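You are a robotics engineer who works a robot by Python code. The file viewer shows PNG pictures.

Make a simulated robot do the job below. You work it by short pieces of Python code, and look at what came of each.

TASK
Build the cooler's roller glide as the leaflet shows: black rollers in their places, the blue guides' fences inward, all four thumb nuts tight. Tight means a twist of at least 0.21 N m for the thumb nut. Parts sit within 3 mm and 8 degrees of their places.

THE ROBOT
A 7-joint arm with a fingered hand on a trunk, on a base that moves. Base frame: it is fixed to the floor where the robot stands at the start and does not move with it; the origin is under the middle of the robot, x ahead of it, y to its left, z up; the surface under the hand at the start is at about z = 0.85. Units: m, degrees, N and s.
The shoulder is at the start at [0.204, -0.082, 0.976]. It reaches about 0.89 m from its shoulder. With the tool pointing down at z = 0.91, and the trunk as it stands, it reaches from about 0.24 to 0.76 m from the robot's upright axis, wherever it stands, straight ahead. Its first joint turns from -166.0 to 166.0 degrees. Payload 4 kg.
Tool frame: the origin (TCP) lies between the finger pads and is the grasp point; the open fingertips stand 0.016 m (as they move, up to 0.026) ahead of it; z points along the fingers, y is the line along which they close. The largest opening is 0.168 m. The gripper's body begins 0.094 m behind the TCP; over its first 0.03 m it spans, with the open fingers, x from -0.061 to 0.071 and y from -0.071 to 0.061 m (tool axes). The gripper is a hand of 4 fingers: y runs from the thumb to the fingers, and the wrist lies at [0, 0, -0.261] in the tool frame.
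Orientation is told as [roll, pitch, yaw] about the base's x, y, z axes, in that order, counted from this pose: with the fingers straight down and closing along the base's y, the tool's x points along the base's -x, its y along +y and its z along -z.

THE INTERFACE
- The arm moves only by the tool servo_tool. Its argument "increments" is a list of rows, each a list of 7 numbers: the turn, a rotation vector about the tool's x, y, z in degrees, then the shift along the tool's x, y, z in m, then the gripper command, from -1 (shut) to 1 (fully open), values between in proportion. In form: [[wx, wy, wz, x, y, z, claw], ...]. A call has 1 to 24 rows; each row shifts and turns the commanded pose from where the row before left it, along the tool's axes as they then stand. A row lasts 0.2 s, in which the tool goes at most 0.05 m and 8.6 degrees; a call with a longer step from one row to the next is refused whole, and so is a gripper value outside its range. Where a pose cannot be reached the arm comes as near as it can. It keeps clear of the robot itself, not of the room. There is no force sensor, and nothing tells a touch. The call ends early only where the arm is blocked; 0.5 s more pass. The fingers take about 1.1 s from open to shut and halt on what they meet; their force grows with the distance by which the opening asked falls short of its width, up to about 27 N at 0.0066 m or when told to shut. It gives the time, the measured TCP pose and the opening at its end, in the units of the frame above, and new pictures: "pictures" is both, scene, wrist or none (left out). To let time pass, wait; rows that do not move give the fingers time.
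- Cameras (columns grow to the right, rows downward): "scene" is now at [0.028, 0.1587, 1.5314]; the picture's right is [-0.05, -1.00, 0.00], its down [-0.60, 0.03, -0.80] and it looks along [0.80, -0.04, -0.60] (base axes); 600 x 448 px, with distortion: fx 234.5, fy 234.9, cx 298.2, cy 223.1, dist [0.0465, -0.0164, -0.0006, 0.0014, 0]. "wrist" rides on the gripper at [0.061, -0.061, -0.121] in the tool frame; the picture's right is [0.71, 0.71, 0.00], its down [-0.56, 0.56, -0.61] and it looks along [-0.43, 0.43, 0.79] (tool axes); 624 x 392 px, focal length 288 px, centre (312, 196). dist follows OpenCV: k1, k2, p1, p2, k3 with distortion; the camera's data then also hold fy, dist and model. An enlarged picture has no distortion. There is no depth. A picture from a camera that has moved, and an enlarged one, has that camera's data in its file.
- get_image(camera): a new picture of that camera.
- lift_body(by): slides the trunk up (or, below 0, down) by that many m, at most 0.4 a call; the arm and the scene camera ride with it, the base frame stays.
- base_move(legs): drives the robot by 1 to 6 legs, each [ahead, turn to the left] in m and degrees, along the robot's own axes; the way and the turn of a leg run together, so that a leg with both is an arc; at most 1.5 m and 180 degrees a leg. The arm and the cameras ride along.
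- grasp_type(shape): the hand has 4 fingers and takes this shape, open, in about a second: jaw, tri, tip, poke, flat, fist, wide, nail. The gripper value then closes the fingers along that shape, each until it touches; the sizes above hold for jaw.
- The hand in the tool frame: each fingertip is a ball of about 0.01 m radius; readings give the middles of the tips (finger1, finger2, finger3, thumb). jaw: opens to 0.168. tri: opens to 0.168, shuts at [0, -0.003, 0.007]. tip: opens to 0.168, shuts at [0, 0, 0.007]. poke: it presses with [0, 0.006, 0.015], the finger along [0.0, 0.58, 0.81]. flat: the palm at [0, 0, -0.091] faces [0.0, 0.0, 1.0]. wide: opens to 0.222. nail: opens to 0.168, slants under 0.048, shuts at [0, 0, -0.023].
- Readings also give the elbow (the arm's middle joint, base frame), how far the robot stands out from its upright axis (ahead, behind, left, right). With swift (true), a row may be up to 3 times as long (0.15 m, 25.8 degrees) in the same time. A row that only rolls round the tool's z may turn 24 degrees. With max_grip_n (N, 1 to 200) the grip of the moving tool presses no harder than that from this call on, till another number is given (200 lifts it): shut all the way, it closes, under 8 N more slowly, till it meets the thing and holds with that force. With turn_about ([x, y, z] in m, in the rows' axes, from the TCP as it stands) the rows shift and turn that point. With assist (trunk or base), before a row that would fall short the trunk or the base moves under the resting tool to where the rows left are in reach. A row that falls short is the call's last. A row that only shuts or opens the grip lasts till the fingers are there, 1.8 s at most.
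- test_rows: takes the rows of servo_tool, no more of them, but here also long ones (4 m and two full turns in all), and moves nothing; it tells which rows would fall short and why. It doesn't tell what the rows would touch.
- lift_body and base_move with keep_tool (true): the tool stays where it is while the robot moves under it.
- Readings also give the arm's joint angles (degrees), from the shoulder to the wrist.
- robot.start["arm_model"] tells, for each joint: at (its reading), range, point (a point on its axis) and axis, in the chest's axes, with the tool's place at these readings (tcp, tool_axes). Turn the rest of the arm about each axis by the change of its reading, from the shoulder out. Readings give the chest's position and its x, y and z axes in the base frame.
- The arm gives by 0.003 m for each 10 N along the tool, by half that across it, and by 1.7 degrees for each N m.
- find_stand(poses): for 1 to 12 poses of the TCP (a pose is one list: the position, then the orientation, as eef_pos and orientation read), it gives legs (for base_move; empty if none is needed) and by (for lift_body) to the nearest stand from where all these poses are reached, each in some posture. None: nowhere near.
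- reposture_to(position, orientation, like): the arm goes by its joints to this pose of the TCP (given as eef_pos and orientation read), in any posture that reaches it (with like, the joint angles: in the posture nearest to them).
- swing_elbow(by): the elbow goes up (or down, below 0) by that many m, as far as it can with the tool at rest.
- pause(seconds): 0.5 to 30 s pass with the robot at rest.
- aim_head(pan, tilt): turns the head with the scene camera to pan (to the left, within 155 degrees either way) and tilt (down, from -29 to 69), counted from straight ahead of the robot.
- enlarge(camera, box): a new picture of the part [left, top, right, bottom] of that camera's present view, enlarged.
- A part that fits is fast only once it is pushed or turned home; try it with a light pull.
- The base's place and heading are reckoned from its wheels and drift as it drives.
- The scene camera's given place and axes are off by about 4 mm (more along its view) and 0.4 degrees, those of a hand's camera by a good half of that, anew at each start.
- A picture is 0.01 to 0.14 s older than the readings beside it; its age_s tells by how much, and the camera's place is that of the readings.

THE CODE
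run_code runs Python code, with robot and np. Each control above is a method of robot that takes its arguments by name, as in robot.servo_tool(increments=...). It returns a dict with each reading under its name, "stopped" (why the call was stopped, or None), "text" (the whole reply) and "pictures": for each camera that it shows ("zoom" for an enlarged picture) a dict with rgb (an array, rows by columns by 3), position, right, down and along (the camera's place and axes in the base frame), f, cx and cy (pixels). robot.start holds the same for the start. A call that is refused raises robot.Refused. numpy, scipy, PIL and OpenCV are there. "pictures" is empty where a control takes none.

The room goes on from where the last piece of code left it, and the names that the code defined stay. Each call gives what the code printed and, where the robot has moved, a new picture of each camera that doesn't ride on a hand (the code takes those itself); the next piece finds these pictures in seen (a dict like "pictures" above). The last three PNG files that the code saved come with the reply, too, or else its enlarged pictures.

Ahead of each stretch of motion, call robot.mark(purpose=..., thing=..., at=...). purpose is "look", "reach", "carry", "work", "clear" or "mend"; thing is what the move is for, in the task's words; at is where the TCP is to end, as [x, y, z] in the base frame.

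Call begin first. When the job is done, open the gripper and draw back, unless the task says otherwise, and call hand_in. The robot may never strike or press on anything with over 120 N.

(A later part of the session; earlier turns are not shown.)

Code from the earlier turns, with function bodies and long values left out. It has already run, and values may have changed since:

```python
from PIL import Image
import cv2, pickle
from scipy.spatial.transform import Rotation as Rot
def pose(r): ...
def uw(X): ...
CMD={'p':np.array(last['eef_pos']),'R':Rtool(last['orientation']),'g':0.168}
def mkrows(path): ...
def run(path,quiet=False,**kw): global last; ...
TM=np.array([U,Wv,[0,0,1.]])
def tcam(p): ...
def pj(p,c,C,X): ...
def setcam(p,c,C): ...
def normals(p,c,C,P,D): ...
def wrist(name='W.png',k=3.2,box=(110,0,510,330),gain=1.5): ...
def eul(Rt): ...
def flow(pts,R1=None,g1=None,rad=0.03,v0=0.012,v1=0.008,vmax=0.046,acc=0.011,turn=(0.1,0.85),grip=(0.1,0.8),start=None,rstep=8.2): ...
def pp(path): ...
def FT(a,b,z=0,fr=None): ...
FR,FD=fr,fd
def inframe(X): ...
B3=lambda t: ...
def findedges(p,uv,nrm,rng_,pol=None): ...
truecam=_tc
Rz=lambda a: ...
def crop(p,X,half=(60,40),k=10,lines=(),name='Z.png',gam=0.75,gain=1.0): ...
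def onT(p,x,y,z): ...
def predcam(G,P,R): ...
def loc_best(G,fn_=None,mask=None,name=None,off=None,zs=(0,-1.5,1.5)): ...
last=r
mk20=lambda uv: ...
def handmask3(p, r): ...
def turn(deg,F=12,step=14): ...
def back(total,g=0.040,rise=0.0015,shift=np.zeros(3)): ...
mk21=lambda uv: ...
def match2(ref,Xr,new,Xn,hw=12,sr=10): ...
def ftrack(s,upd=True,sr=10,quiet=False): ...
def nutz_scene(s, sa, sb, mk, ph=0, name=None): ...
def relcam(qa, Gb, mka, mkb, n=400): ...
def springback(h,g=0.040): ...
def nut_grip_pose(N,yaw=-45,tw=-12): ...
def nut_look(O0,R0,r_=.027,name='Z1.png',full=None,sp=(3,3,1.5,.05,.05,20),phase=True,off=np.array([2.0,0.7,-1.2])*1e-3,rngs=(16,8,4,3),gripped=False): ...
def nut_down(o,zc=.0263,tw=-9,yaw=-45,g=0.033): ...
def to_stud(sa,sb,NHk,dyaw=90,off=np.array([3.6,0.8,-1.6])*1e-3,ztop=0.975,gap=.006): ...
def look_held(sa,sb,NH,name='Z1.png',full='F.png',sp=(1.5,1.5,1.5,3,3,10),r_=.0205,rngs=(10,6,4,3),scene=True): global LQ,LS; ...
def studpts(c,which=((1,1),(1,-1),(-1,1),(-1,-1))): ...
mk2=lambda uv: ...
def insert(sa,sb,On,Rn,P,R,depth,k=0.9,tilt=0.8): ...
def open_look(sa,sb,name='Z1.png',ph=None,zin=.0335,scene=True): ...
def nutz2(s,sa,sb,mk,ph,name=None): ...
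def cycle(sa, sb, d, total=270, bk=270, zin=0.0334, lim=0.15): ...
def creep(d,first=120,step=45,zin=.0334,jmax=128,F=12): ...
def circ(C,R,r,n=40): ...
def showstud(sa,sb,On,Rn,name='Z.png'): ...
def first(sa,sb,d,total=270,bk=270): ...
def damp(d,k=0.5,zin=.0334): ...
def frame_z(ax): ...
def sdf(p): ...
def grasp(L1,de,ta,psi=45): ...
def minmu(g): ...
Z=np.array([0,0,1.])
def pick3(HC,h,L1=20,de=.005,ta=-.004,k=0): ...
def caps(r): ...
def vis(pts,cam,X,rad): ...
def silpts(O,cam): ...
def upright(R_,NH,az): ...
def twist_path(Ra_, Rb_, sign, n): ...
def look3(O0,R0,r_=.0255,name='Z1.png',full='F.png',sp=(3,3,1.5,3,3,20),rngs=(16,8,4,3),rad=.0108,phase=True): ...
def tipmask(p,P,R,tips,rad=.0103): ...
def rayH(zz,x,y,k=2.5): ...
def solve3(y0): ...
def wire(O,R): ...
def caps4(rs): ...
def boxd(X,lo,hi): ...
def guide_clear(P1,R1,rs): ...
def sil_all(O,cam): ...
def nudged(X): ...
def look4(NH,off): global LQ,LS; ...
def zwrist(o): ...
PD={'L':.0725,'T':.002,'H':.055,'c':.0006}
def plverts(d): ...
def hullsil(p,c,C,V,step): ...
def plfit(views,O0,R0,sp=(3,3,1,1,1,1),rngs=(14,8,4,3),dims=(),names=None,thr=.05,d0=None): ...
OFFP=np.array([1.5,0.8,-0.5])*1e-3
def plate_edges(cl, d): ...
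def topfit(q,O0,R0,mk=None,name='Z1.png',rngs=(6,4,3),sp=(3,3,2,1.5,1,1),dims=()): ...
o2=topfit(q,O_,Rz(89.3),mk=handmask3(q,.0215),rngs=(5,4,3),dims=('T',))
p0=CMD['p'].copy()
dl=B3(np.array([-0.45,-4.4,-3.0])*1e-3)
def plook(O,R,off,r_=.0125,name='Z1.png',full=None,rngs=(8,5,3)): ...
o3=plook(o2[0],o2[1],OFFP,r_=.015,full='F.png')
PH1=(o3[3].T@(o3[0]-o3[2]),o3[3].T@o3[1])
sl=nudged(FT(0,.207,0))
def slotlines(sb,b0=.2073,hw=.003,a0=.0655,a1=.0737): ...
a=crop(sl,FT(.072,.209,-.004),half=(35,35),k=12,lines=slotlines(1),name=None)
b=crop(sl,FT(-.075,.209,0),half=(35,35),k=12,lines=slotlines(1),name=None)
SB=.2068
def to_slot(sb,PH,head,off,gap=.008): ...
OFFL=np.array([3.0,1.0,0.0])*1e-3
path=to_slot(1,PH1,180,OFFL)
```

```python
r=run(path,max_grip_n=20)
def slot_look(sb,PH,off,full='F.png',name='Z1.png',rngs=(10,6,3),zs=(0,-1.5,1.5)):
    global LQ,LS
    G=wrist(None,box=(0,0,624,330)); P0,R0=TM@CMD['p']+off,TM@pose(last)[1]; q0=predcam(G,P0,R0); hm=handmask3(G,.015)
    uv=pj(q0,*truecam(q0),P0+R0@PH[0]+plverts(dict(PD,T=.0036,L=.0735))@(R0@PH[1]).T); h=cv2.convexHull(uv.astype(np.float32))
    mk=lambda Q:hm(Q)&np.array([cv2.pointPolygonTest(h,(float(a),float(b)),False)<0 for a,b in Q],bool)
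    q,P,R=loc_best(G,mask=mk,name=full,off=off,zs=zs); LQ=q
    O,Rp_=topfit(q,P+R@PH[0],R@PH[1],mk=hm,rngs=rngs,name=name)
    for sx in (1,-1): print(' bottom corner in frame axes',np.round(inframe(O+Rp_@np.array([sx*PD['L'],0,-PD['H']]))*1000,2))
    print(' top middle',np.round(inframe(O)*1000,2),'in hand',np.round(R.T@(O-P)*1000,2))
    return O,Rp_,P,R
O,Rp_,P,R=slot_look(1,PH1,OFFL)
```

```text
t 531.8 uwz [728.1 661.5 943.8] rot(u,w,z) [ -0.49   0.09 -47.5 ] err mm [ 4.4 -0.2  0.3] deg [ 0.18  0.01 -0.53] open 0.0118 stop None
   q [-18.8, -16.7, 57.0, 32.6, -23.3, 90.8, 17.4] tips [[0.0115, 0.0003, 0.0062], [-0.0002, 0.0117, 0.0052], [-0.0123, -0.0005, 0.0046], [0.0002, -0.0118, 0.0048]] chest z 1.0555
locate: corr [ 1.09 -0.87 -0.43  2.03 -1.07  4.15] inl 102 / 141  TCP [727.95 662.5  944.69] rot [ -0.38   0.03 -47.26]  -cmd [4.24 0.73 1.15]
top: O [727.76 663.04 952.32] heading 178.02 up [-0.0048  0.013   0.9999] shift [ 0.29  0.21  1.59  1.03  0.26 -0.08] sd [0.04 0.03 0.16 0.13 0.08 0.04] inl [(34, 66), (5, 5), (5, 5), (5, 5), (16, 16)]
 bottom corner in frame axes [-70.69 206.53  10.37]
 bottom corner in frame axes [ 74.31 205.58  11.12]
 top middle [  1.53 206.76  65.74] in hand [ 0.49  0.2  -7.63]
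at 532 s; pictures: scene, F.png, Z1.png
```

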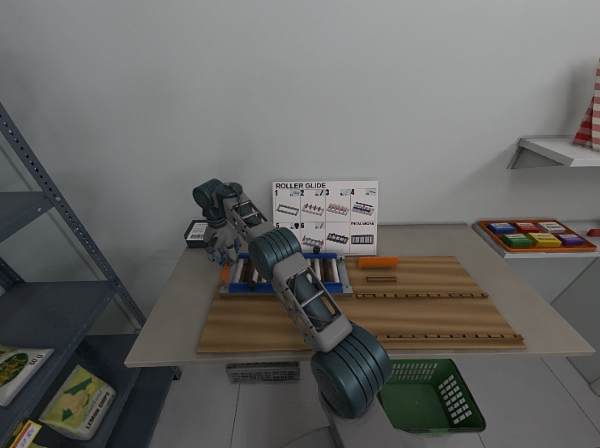

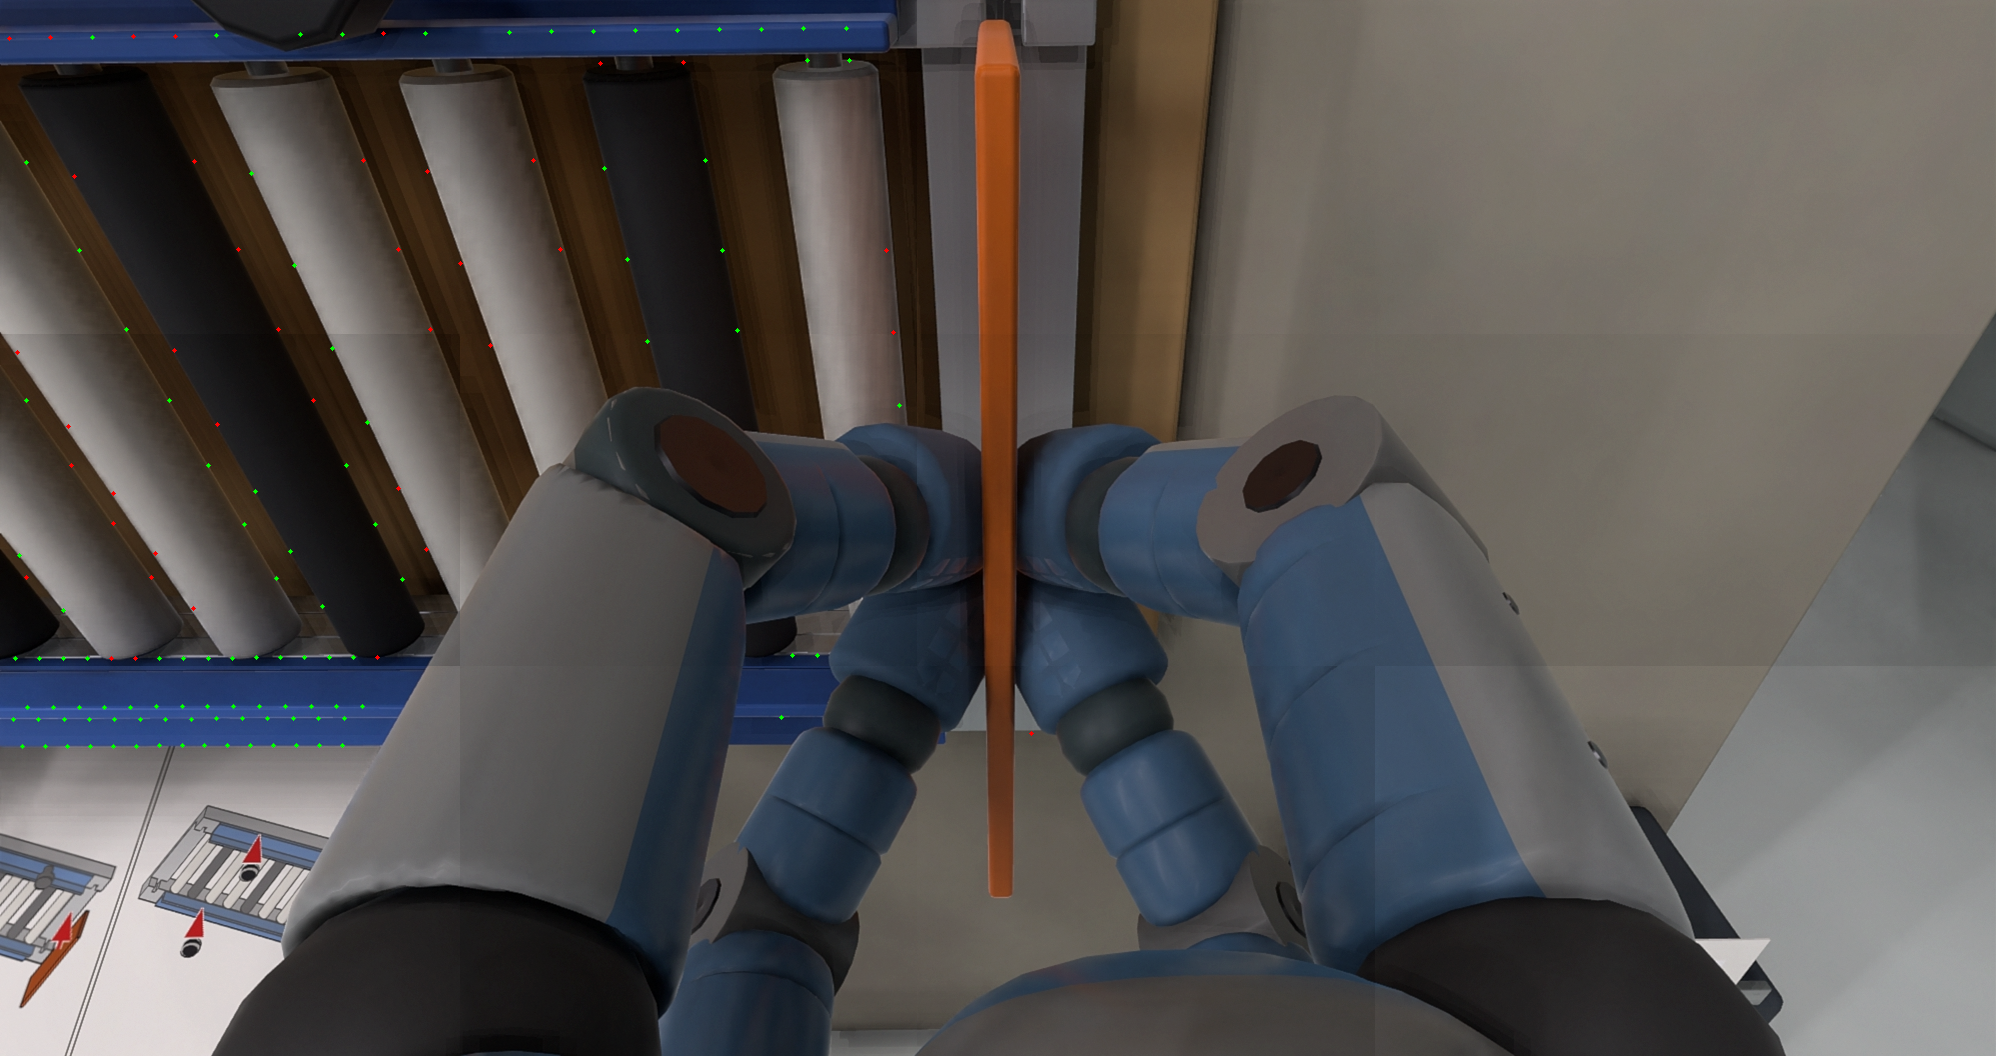

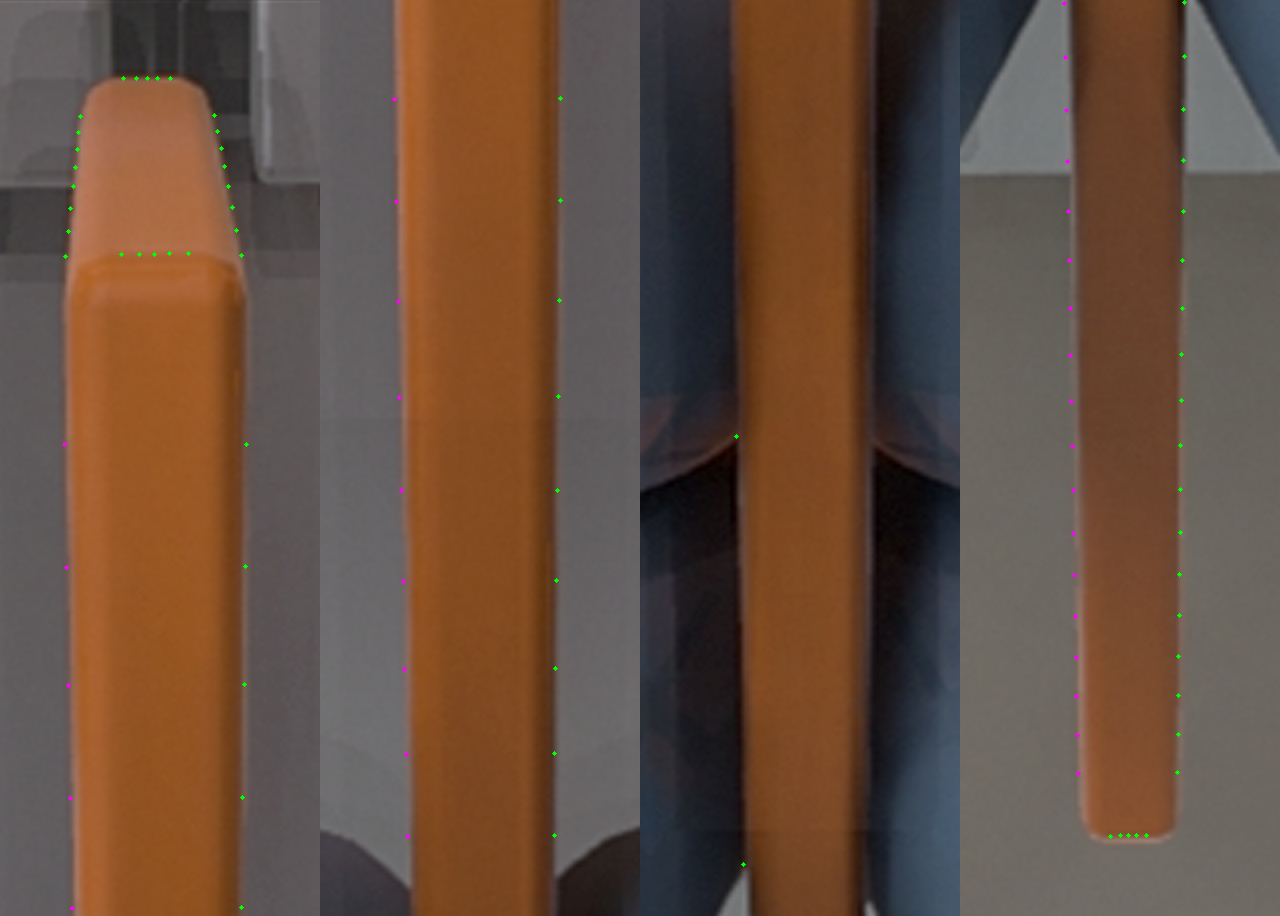

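```python
q=LQ
def edge_at(q,x,y,n,rng=4):
    e,ok,b=findedges(q,np.array([[x,y]],float),np.array([n],float),rng,np.zeros(1,int)); return e[0]
zt=FR[3]
for nm,x,y,n,z_ in (('slot L',986,10,(1,0),zt),('slot R',1021,12,(1,0),zt),('slot R',1021,30,(1,0),zt),('rail end',1095,20,(1,0),zt),('rail inner',1060,45,(0,1),zt),('rail inner',945,47,(0,1),zt),
    ('cross in',924,90,(1,0),.869),('cross in',932,240,(1,0),.869),('cross in',941,400,(1,0),.869),('cross out',1086,90,(1,0),.869),('cross out',1080,240,(1,0),.869),('cross out',1074,400,(1,0),.869),('far outer',1035,730,(0,1),zt),('far outer',968,730,(0,1),zt)):
    e=edge_at(q,x,y,n); print(nm,np.round(e,1),np.round(inframe(onT(q,*e,z_))*1000,2))
def plines(O,Rp_):
    L,T,H=PD['L'],PD['T'],PD['H']; f=lambda *v:O+Rp_@np.array(v)
    return [([f(sx*L,-T,0),f(sx*L,-T,-H),f(sx*L,T,-H),f(sx*L,T,0),f(sx*L,-T,0)],(255,255,0)) for sx in (1,-1)]+[([f(-L,s*T,-H),f(L,s*T,-H)],(255,255,0)) for s in (1,-1)]
sl=nudged(FT(0,.207,0.02)); Ls=slotlines(1,b0=SB,hw=.0031)+plines(O,Rp_)
a=crop(sl,FT(.072,.209,.004),half=(35,45),k=12,lines=Ls,name=None); b=crop(sl,FT(-.075,.209,.010),half=(35,45),k=12,lines=Ls,name=None)
Image.fromarray(np.hstack([a,b])).save('Z1.png')
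zz=robot.enlarge(camera='wrist',box=[260,0,364,65])['pictures']['zoom']; Image.fromarray((255*(cv2.resize(zz['rgb'],None,fx=2.5,fy=2.5,interpolation=cv2.INTER_CUBIC)/255.)**.7).astype(np.uint8)).save('Z2.png')
```

```text
slot L [985.6  10. ] [-71.09 204.98   0.  ]
slot R [1020.6   12. ] [-70.77 210.66   0.  ]
slot R [1020.5   30. ] [-68.31 210.65   0.  ]
rail end [1095.6   20. ] [-69.56 222.88   0.  ]
rail inner [1060.    45.5] [-66.08 217.2    0.  ]
rail inner [945.   46.7] [-66.1  198.15   0.  ]
cross in [922.7  90. ] [-57.51 192.7  -17.58]
cross in [931.4 240. ] [-30.78 192.85 -17.58]
cross in [940.3 400. ] [  4.01 192.97 -17.58]
cross out [1084.7   90. ] [-57.23 222.9  -17.58]
cross out [1079.3  240. ] [-30.53 223.06 -17.58]
cross out [1072.7  400. ] [  4.24 223.1  -17.58]
far outer [1035.   729.7] [ 91.28 215.33   0.  ]
far outer [968.  730.4] [ 91.48 197.17   0.  ]
(-0.07, 0.2095, 0) [0.27 0.47] 0.93
(-0.088, 0.217, 0) [-0.2   0.42] 0.98
at 532 s; pictures: Z1.png, Z2.png
```

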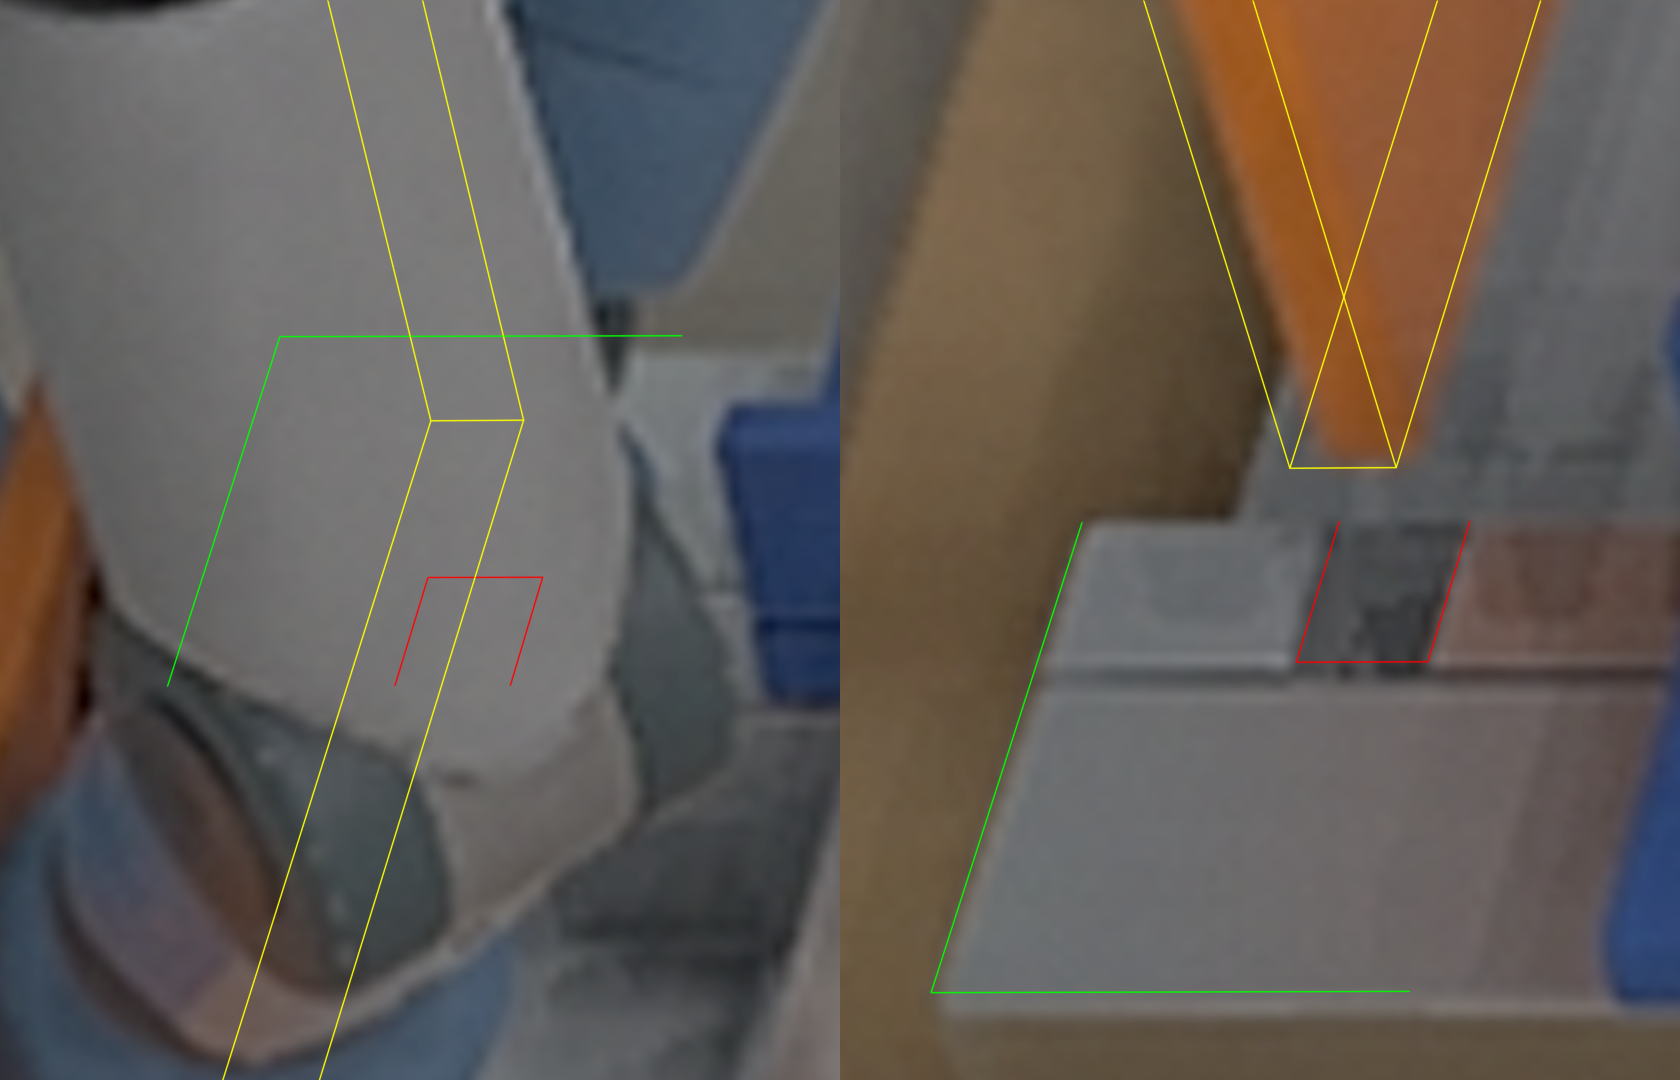

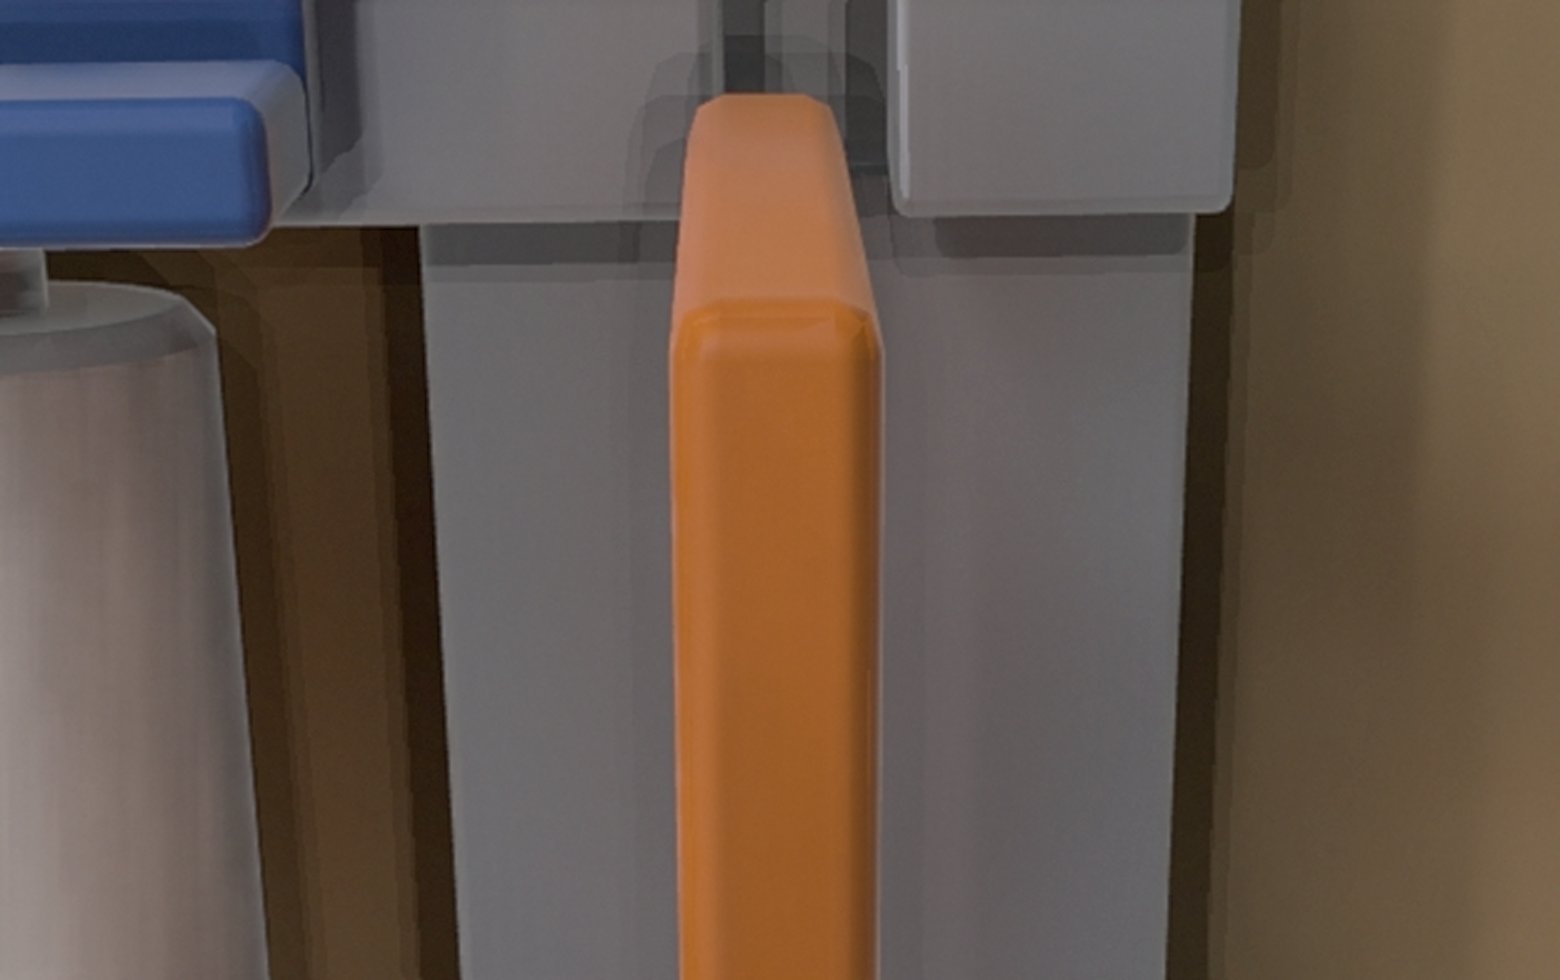

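```python
def relslot(q,sb,a0=-.001,b0=None,rng=9):
    c,C=tcam(q); b0=sb*.2075 if b0 is None else b0; sc_=np.sign(inframe(c)[0]); rows=[]
    def meas(Xs,D,z_,rng=rng):
        X=np.array([FT(*x) for x in Xs]); uv,n=normals(q,c,C,X,np.tile(Rz(np.degrees(FR[2]))@np.array(D,float),(len(X),1))); e,ok,b=findedges(q,uv,n,rng,np.zeros(len(uv),int))
        return np.array([inframe(onT(q,*e_,FR[3]+z_)) for e_ in e[ok&(b>.03)]]).reshape(-1,3)
    As=sc_*np.linspace(.058,0,16)
    E1=meas([(a,b0-.015,-.0176) for a in As],(1,0,0),-.0176); E2=meas([(a,b0+.015,-.0176) for a in As],(1,0,0),-.0176)
    f1=np.polyfit(E1[:,0],E1[:,1],1); f2=np.polyfit(E2[:,0],E2[:,1],1); f=(f1+f2)/2
    Ei=meas([(a0+sc_*.0651,b0+d_,0) for d_ in (-.011,-.009,-.007,.007,.009,.011,.013)],(0,1,0),0)
    Eo=meas([(a0-sc_*.0923,b0+d_,0) for d_ in (-.011,-.009,.008,.010)],(0,1,0),0)
    ai=np.median(Ei[:,0])-sc_*.0651; ao=np.median(Eo[:,0])+sc_*.0923 if len(Eo) else np.nan
    print('cross member: width',round((f2[1]-f1[1])*1000,2),'slopes',np.round([f1[0],f2[0]],4),'rms',np.round([np.std(E1[:,1]-np.polyval(f1,E1[:,0]))*1000,np.std(E2[:,1]-np.polyval(f2,E2[:,0]))*1000],2),'b at -72,0,72',np.round(np.polyval(f,[-.072,0,.072])*1000,2),'a centre',round(ai*1000,2),round(ao*1000,2),len(Ei),len(Eo))
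    return ai,f
def perr(O,Rp_,ai,f):
    out=[]
    for sx in (1,-1):
        x=inframe(O+Rp_@np.array([sx*PD['L'],0,-PD['H']])); out.append([x[0]-ai-np.sign(x[0])*PD['L'],x[1]-np.polyval(f,x[0]),x[2]]); print(' corner a=%+d: da, db, height'%round(x[0]*1000),np.round(np.array(out[-1])*1000,2))
    x=inframe(O); print(' top db',round((x[1]-np.polyval(f,x[0]))*1000,2)); return out
def aim(O,Rp_,P,ai,f,height,k=1.0,kr=1.0):
    # the TCP command that puts the plate square over the slots with its bottom at this height
    hd=np.degrees(FR[2]+f[0]); Rd=Rz(hd) if Rp_[0,0]>0 else Rz(hd+180); Q=Rot.from_rotvec(Rot.from_matrix(Rd@Rp_.T).as_rotvec()*kr).as_matrix()
    Bm=O+Rp_@np.array([0,0,-PD['H']]); Bd=FT(ai,np.polyval(f,ai),height); d=Bd-Bm; d[:2]*=k
    Pn=Bm+d+Q@(P-Bm); return CMD['p']+B3(Pn-P),TM.T@Q@TM@CMD['R']
ai,f=relslot(q,1); perr(O,Rp_,ai,f)
p1,R1=aim(O,Rp_,P,ai,f,.002); p0=CMD['p'].copy(); print(np.round(uw(p1-p0)*1000,2))
rv=Rot.from_matrix(R1@CMD['R'].T).as_rotvec(); R0=CMD['R']
path=[(np.r_[p0[:2]+(p1-p0)[:2]*min(1,k*.45),p0[2]+(p1-p0)[2]*f_],Rot.from_rotvec(rv*min(1,k*.45)).as_matrix()@R0,0.0) for k,f_ in enumerate((.12,.35,.65,.88,1),1)]
r=run(path,max_grip_n=20); PH1=(R.T@(O-P),R.T@Rp_)
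O,Rp_,P,R=slot_look(1,PH1,np.array([4.2,0.7,1.1])*1e-3,full=None,rngs=(6,4,3),zs=(0,)); ai,f=relslot(LQ,1); e_=perr(O,Rp_,ai,f)
```

```text
cross member: width 30.18 slopes [0.0036 0.0032] rms [0.02 0.01] b at -72,0,72 [207.79 208.04 208.28] a centre -0.98 -0.89 7 4
 corner a=-71: da, db, height [ 2.8  -1.27 10.37]
 corner a=+74: da, db, height [ 2.79 -2.71 11.12]
 top db -1.28
[-2.51  1.44 -8.75]
t 533.3 uwz [722.5 663.2 935.8] rot(u,w,z) [  0.09   0.63 -46.8 ] err mm [ 1.3 -0.   1. ] deg [ 0.02  0.29 -0.4 ] open 0.0119 stop None
   q [-16.5, -19.5, 57.0, 34.4, -24.4, 89.0, 18.4] tips [[0.0115, 0.0003, 0.0062], [-0.0002, 0.0117, 0.0052], [-0.0123, -0.0005, 0.0046], [0.0002, -0.0118, 0.0048]] chest z 1.0555
locate: corr [-0.5  -0.59  0.05  0.48 -0.81  1.78] inl 107 / 143  TCP [725.01 663.52 936.01] rot [  0.12   0.59 -46.7 ]  -cmd [3.81 0.32 1.22]
top: O [724.9  664.   943.63] heading 178.6 up [0.0042 0.0049 1.    ] shift [ 0.01 -0.   -0.01  0.03  0.04  0.01] sd [0.04 0.03 0.16 0.12 0.08 0.04] inl [(31, 65), (5, 5), (5, 5), (5, 5), (16, 16)]
 bottom corner in frame axes [-74.08 207.11   2.36]
 bottom corner in frame axes [ 70.91 207.61   1.76]
 top middle [ -1.36 207.63  57.06] in hand [ 0.48  0.2  -7.62]
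cross member: width 30.1 slopes [0.0014 0.0007] rms [0.02 0.01] b at -72,0,72 [207.61 207.69 207.76] a centre -0.06 -0.52 7 4
 corner a=-74: da, db, height [-1.52 -0.51  2.36]
 corner a=+71: da, db, height [-1.52 -0.15  1.76]
 top db -0.05
at 533 s; pictures: scene, Z1.png
```

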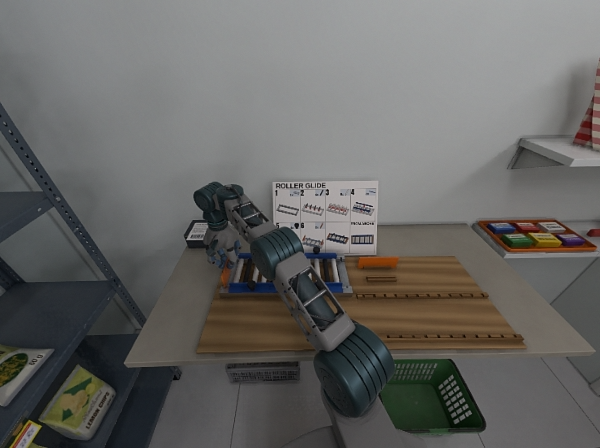

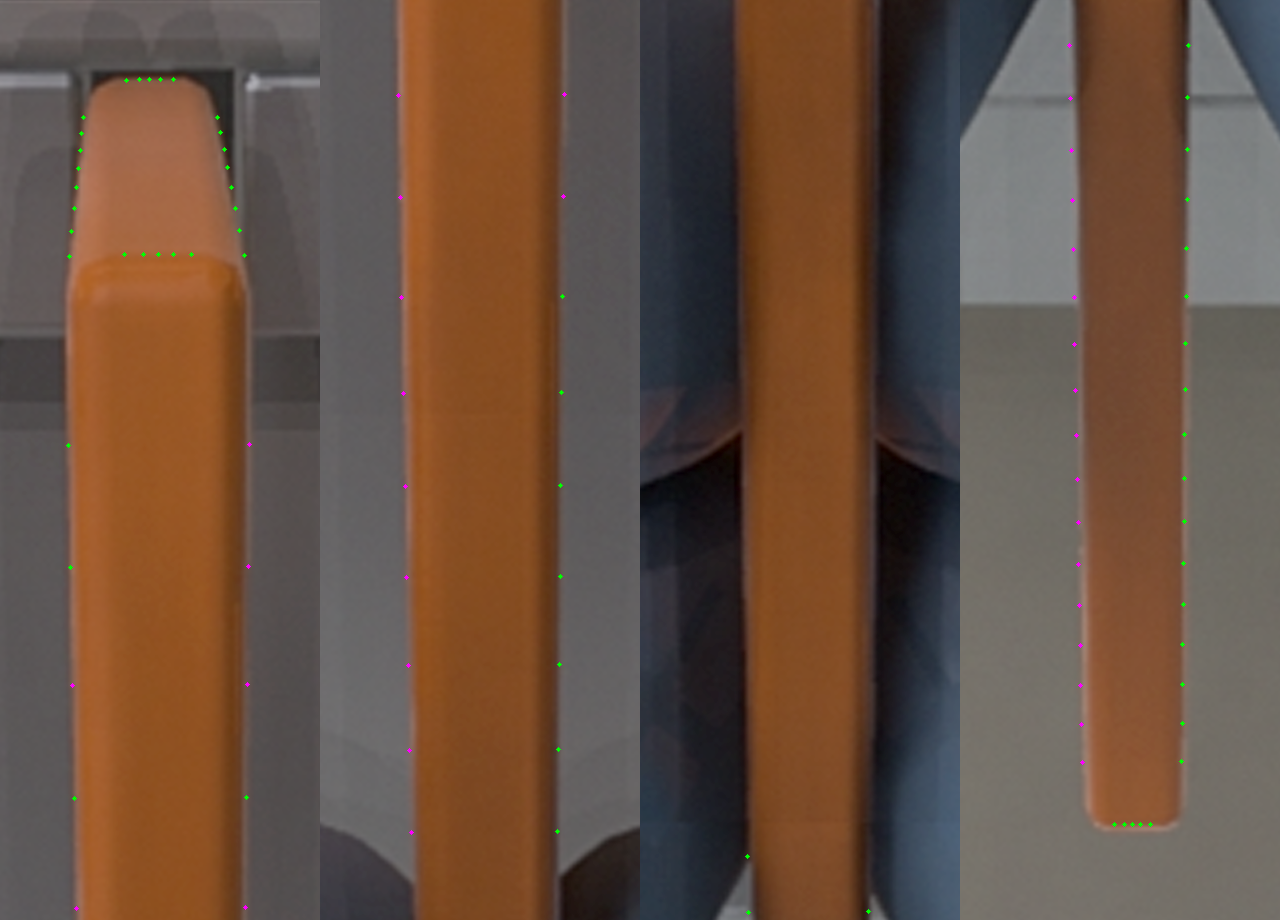

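```python
p0=CMD['p'].copy(); lat=B3(np.array([1.0,0.35,0])*1e-3)
r=run([(p0+lat*min(1,k*.7)-[0,0,z_],CMD['R'],0.0) for k,z_ in enumerate((.0002,.0008,.002,.0035,.0052),1)],max_grip_n=20)
PH1=(R.T@(O-P),R.T@Rp_)
O,Rp_,P,R=slot_look(1,PH1,np.array([3.8,0.4,1.2])*1e-3,full=None,rngs=(6,4,3),zs=(0,-1.5,1.5)); ai,f=relslot(LQ,1); e_=perr(O,Rp_,ai,f)
```

```text
t 534.8 uwz [724.2 665.1 931. ] rot(u,w,z) [  0.01   0.42 -46.7 ] err mm [2.  1.5 1.4] deg [-0.06  0.08 -0.3 ] open 0.0119 stop None
   q [-15.5, -20.9, 58.3, 32.7, -24.7, 89.3, 19.0] tips [[0.0115, 0.0003, 0.0062], [-0.0002, 0.0117, 0.0052], [-0.0123, -0.0005, 0.0046], [0.0002, -0.0118, 0.0048]] chest z 1.0555
locate: corr [-0.43 -0.11 -0.87  1.   -1.49  1.99] inl 102 / 144  TCP [725.76 664.14 931.55] rot [  0.07   0.34 -46.59]  -cmd [3.56 0.58 1.96]
top: O [725.29 664.66 939.25] heading 178.65 up [-0.0216  0.0095  0.9997] shift [-0.34  0.04  0.08  0.19  1.24 -0.07] sd [0.04 0.03 0.15 0.13 0.08 0.04] inl [(38, 67), (5, 5), (5, 5), (5, 5), (14, 16)]
 bottom corner in frame axes [-72.27 207.5   -3.89]
 bottom corner in frame axes [ 72.69 208.13  -0.72]
 top middle [ -1.   208.3   52.68] in hand [ 0.74 -0.02 -7.7 ]
cross member: width 30.04 slopes [0.0007 0.0005] rms [0.01 0.02] b at -72,0,72 [207.18 207.23 207.27] a centre 0.02 -0.63 7 4
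 corner a=-72: da, db, height [ 0.21  0.32 -3.89]
 corner a=+73: da, db, height [ 0.17  0.86 -0.72]
 top db 1.08
at 535 s; pictures: scene, Z1.png
```

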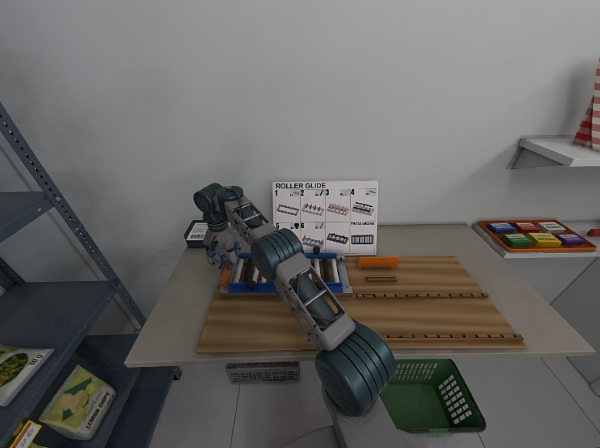

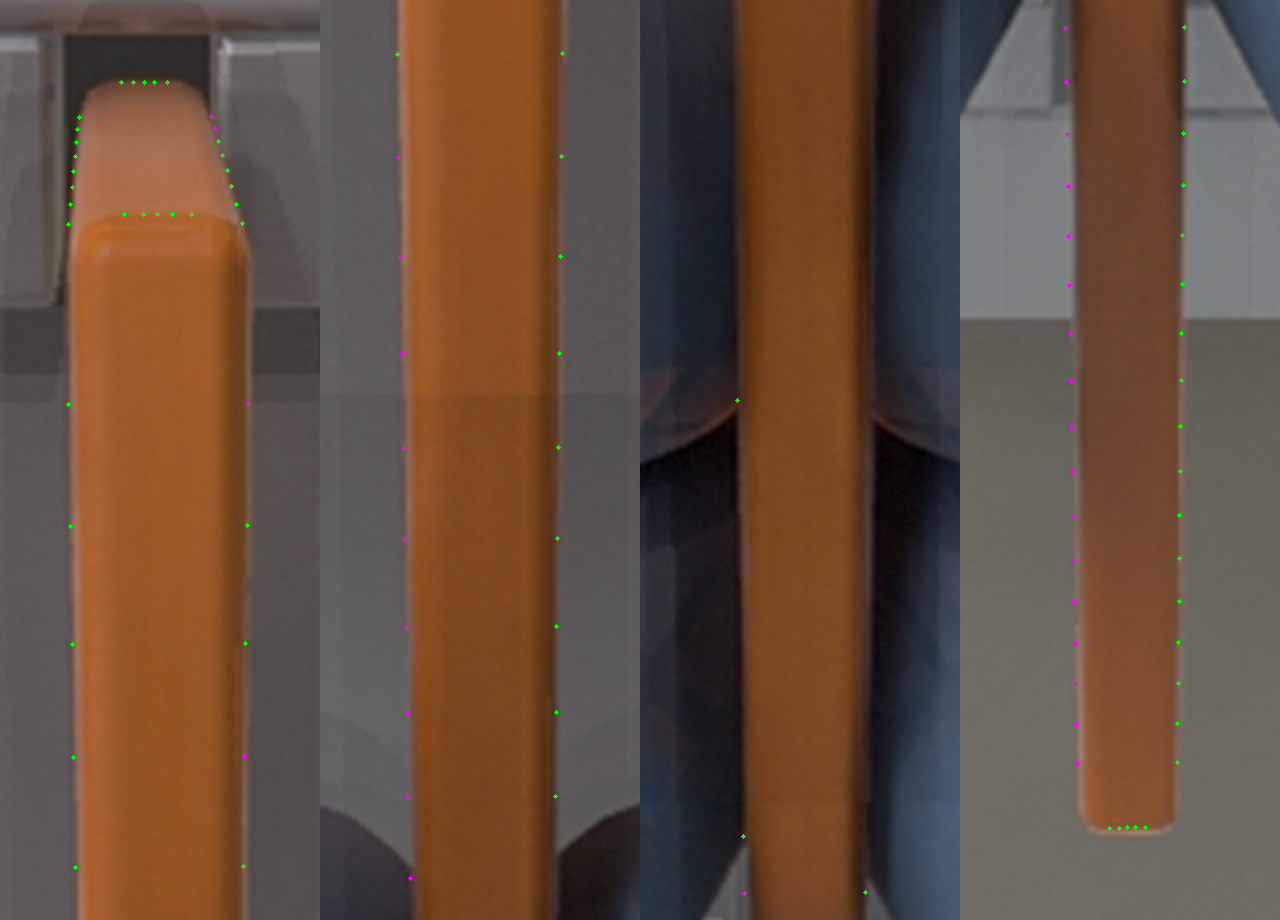

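```python
p0=CMD['p'].copy(); lat=B3(np.array([-0.45,-0.65,0])*1e-3); R1=Rz(-.15)@CMD['R']
r=run([(p0+lat*.6+[0,0,.0015],R1,0.0),(p0+lat+[0,0,.002],R1,0.0)]+[(p0+lat-[0,0,z_],R1,0.0) for z_ in (-.0012,.0003,.0018,.003)],max_grip_n=20)
PH1=(R.T@(O-P),R.T@Rp_)
O,Rp_,P,R=slot_look(1,PH1,np.array([3.6,0.5,1.5])*1e-3,full=None,rngs=(10,6,3),zs=(0,-1.5,1.5)); ai,f=relslot(LQ,1); e_=perr(O,Rp_,ai,f)
```

```text
t 536.5 uwz [723.1 664.  929.9] rot(u,w,z) [  0.01   0.42 -46.6 ] err mm [1.4 1.1 3.3] deg [-0.06  0.08 -0.05] open 0.0118 stop None
   q [-14.3, -22.4, 59.0, 32.0, -25.2, 89.4, 19.8] tips [[0.0115, 0.0003, 0.0062], [-0.0002, 0.0117, 0.0052], [-0.0123, -0.0005, 0.0046], [0.0002, -0.0118, 0.0048]] chest z 1.0553
locate: corr [ 0.72 -0.21  0.62  0.76 -0.42 -0.16] inl 96 / 123  TCP [726.12 663.28 928.75] rot [  0.06   0.4  -46.61]  -cmd [4.37 0.37 2.16]
top: O [725.35 663.8  936.59] heading 178.47 up [-0.0393  0.0102  0.9992] shift [-0.3   0.01  0.13  0.    1.07 -0.17] sd [0.04 0.03 0.15 0.13 0.08 0.04] inl [(37, 67), (5, 5), (5, 5), (5, 5), (13, 16)]
 bottom corner in frame axes [-71.17 206.86  -7.81]
 bottom corner in frame axes [ 73.72 207.04  -2.07]
 top middle [ -0.9  207.45  50.01] in hand [ 0.95 -0.23 -7.83]
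numpy/_core/fromnumeric.py:3860: RuntimeWarning: Mean of empty slice.
  return _methods._mean(a, axis=axis, dtype=dtype,
numpy/_core/_methods.py:144: RuntimeWarning: invalid value encountered in scalar divide
  ret = ret.dtype.type(ret / rcount)
cross member: width 29.93 slopes [-0.0002  0.0001] rms [0.01 0.02] b at -72,0,72 [206.52 206.51 206.51] a centre nan -0.4 0 4
 corner a=-71: da, db, height [  nan  0.35 -7.81]
 corner a=+74: da, db, height [  nan  0.53 -2.07]
 top db 0.94
at 537 s; pictures: scene, Z1.png
```

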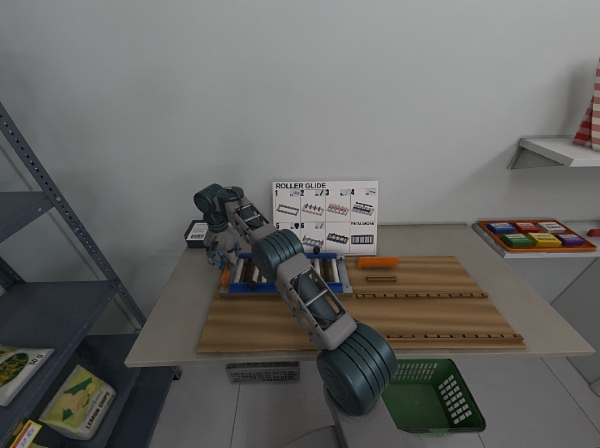

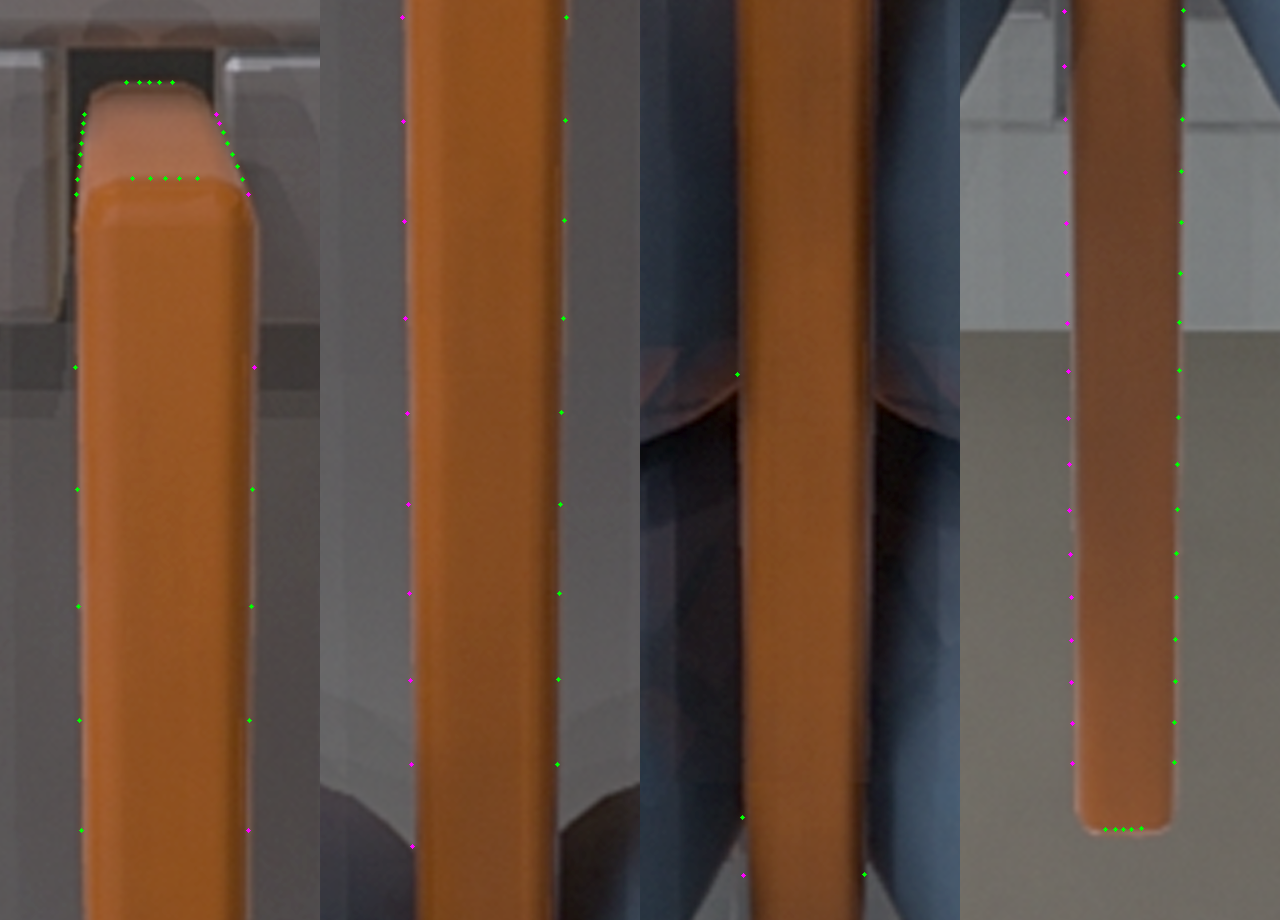

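```python
robot.mark(purpose='mend',thing='orange end plate',at=[float(x) for x in CMD['p']-[0,0,.012]])
p0=CMD['p'].copy(); lat=B3(np.array([-0.6,-1.1,0])*1e-3); R1=CMD['R']
r=run([(p0+[0,0,.002],R1,0.0),(p0+lat*.6+[0,0,.0036],R1,0.0),(p0+lat+[0,0,.004],R1,0.0)],max_grip_n=20)
PH1=(R.T@(O-P),R.T@Rp_)
O,Rp_,P,R=slot_look(1,PH1,np.array([4.0,0.5,1.2])*1e-3,full=None,rngs=(10,6,3),zs=(0,-1.5,1.5)); ai,f=relslot(LQ,1); e_=perr(O,Rp_,ai,f)
def ends(name='Z2.png'):
    a=robot.enlarge(camera='wrist',box=[260,0,364,65])['pictures']['zoom']['rgb'][:200,212:412]; b=robot.enlarge(camera='wrist',box=[260,195,364,260])['pictures']['zoom']['rgb'][60:260,212:412]
    Image.fromarray((255*(cv2.resize(np.hstack([a,b]),None,fx=4,fy=4,interpolation=cv2.INTER_CUBIC)/255.)**.7).astype(np.uint8)).save(name)
ends()
```

```text
t 537.6 uwz [723.  662.6 931.9] rot(u,w,z) [  0.02   0.57 -46.7 ] err mm [1.8 0.7 1.3] deg [-0.05  0.22 -0.15] open 0.0115 stop None
   q [-15.2, -21.1, 57.8, 33.6, -24.9, 89.0, 19.1] tips [[0.0115, 0.0003, 0.0062], [-0.0002, 0.0117, 0.0052], [-0.0123, -0.0005, 0.0046], [0.0002, -0.0118, 0.0048]] chest z 1.0559
locate: corr [ 0.24  0.31  0.04  1.12 -0.79  0.91] inl 105 / 142  TCP [725.49 662.83 931.9 ] rot [  0.08   0.52 -46.65]  -cmd [4.34 1.03 1.3 ]
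top: O [725.24 663.22 939.58] heading 178.47 up [-0.0097 -0.0017  1.    ] shift [ 0.5  -0.14 -0.15 -0.62 -1.6   0.05] sd [0.04 0.03 0.16 0.11 0.08 0.04] inl [(41, 66), (5, 5), (5, 5), (5, 5), (15, 16)]
 bottom corner in frame axes [-72.97 206.87  -2.68]
 bottom corner in frame axes [ 72.02 207.07  -1.29]
 top middle [ -1.   206.87  53.01] in hand [ 0.51  0.04 -7.69]
cross member: width 30.05 slopes [0.0013 0.0009] rms [0.01 0.01] b at -72,0,72 [207.42 207.5  207.58] a centre 0.03 -0.58 7 4
 corner a=-73: da, db, height [-0.5  -0.55 -2.68]
 corner a=+72: da, db, height [-0.51 -0.51 -1.29]
 top db -0.64
at 538 s; pictures: scene, Z1.png, Z2.png
```

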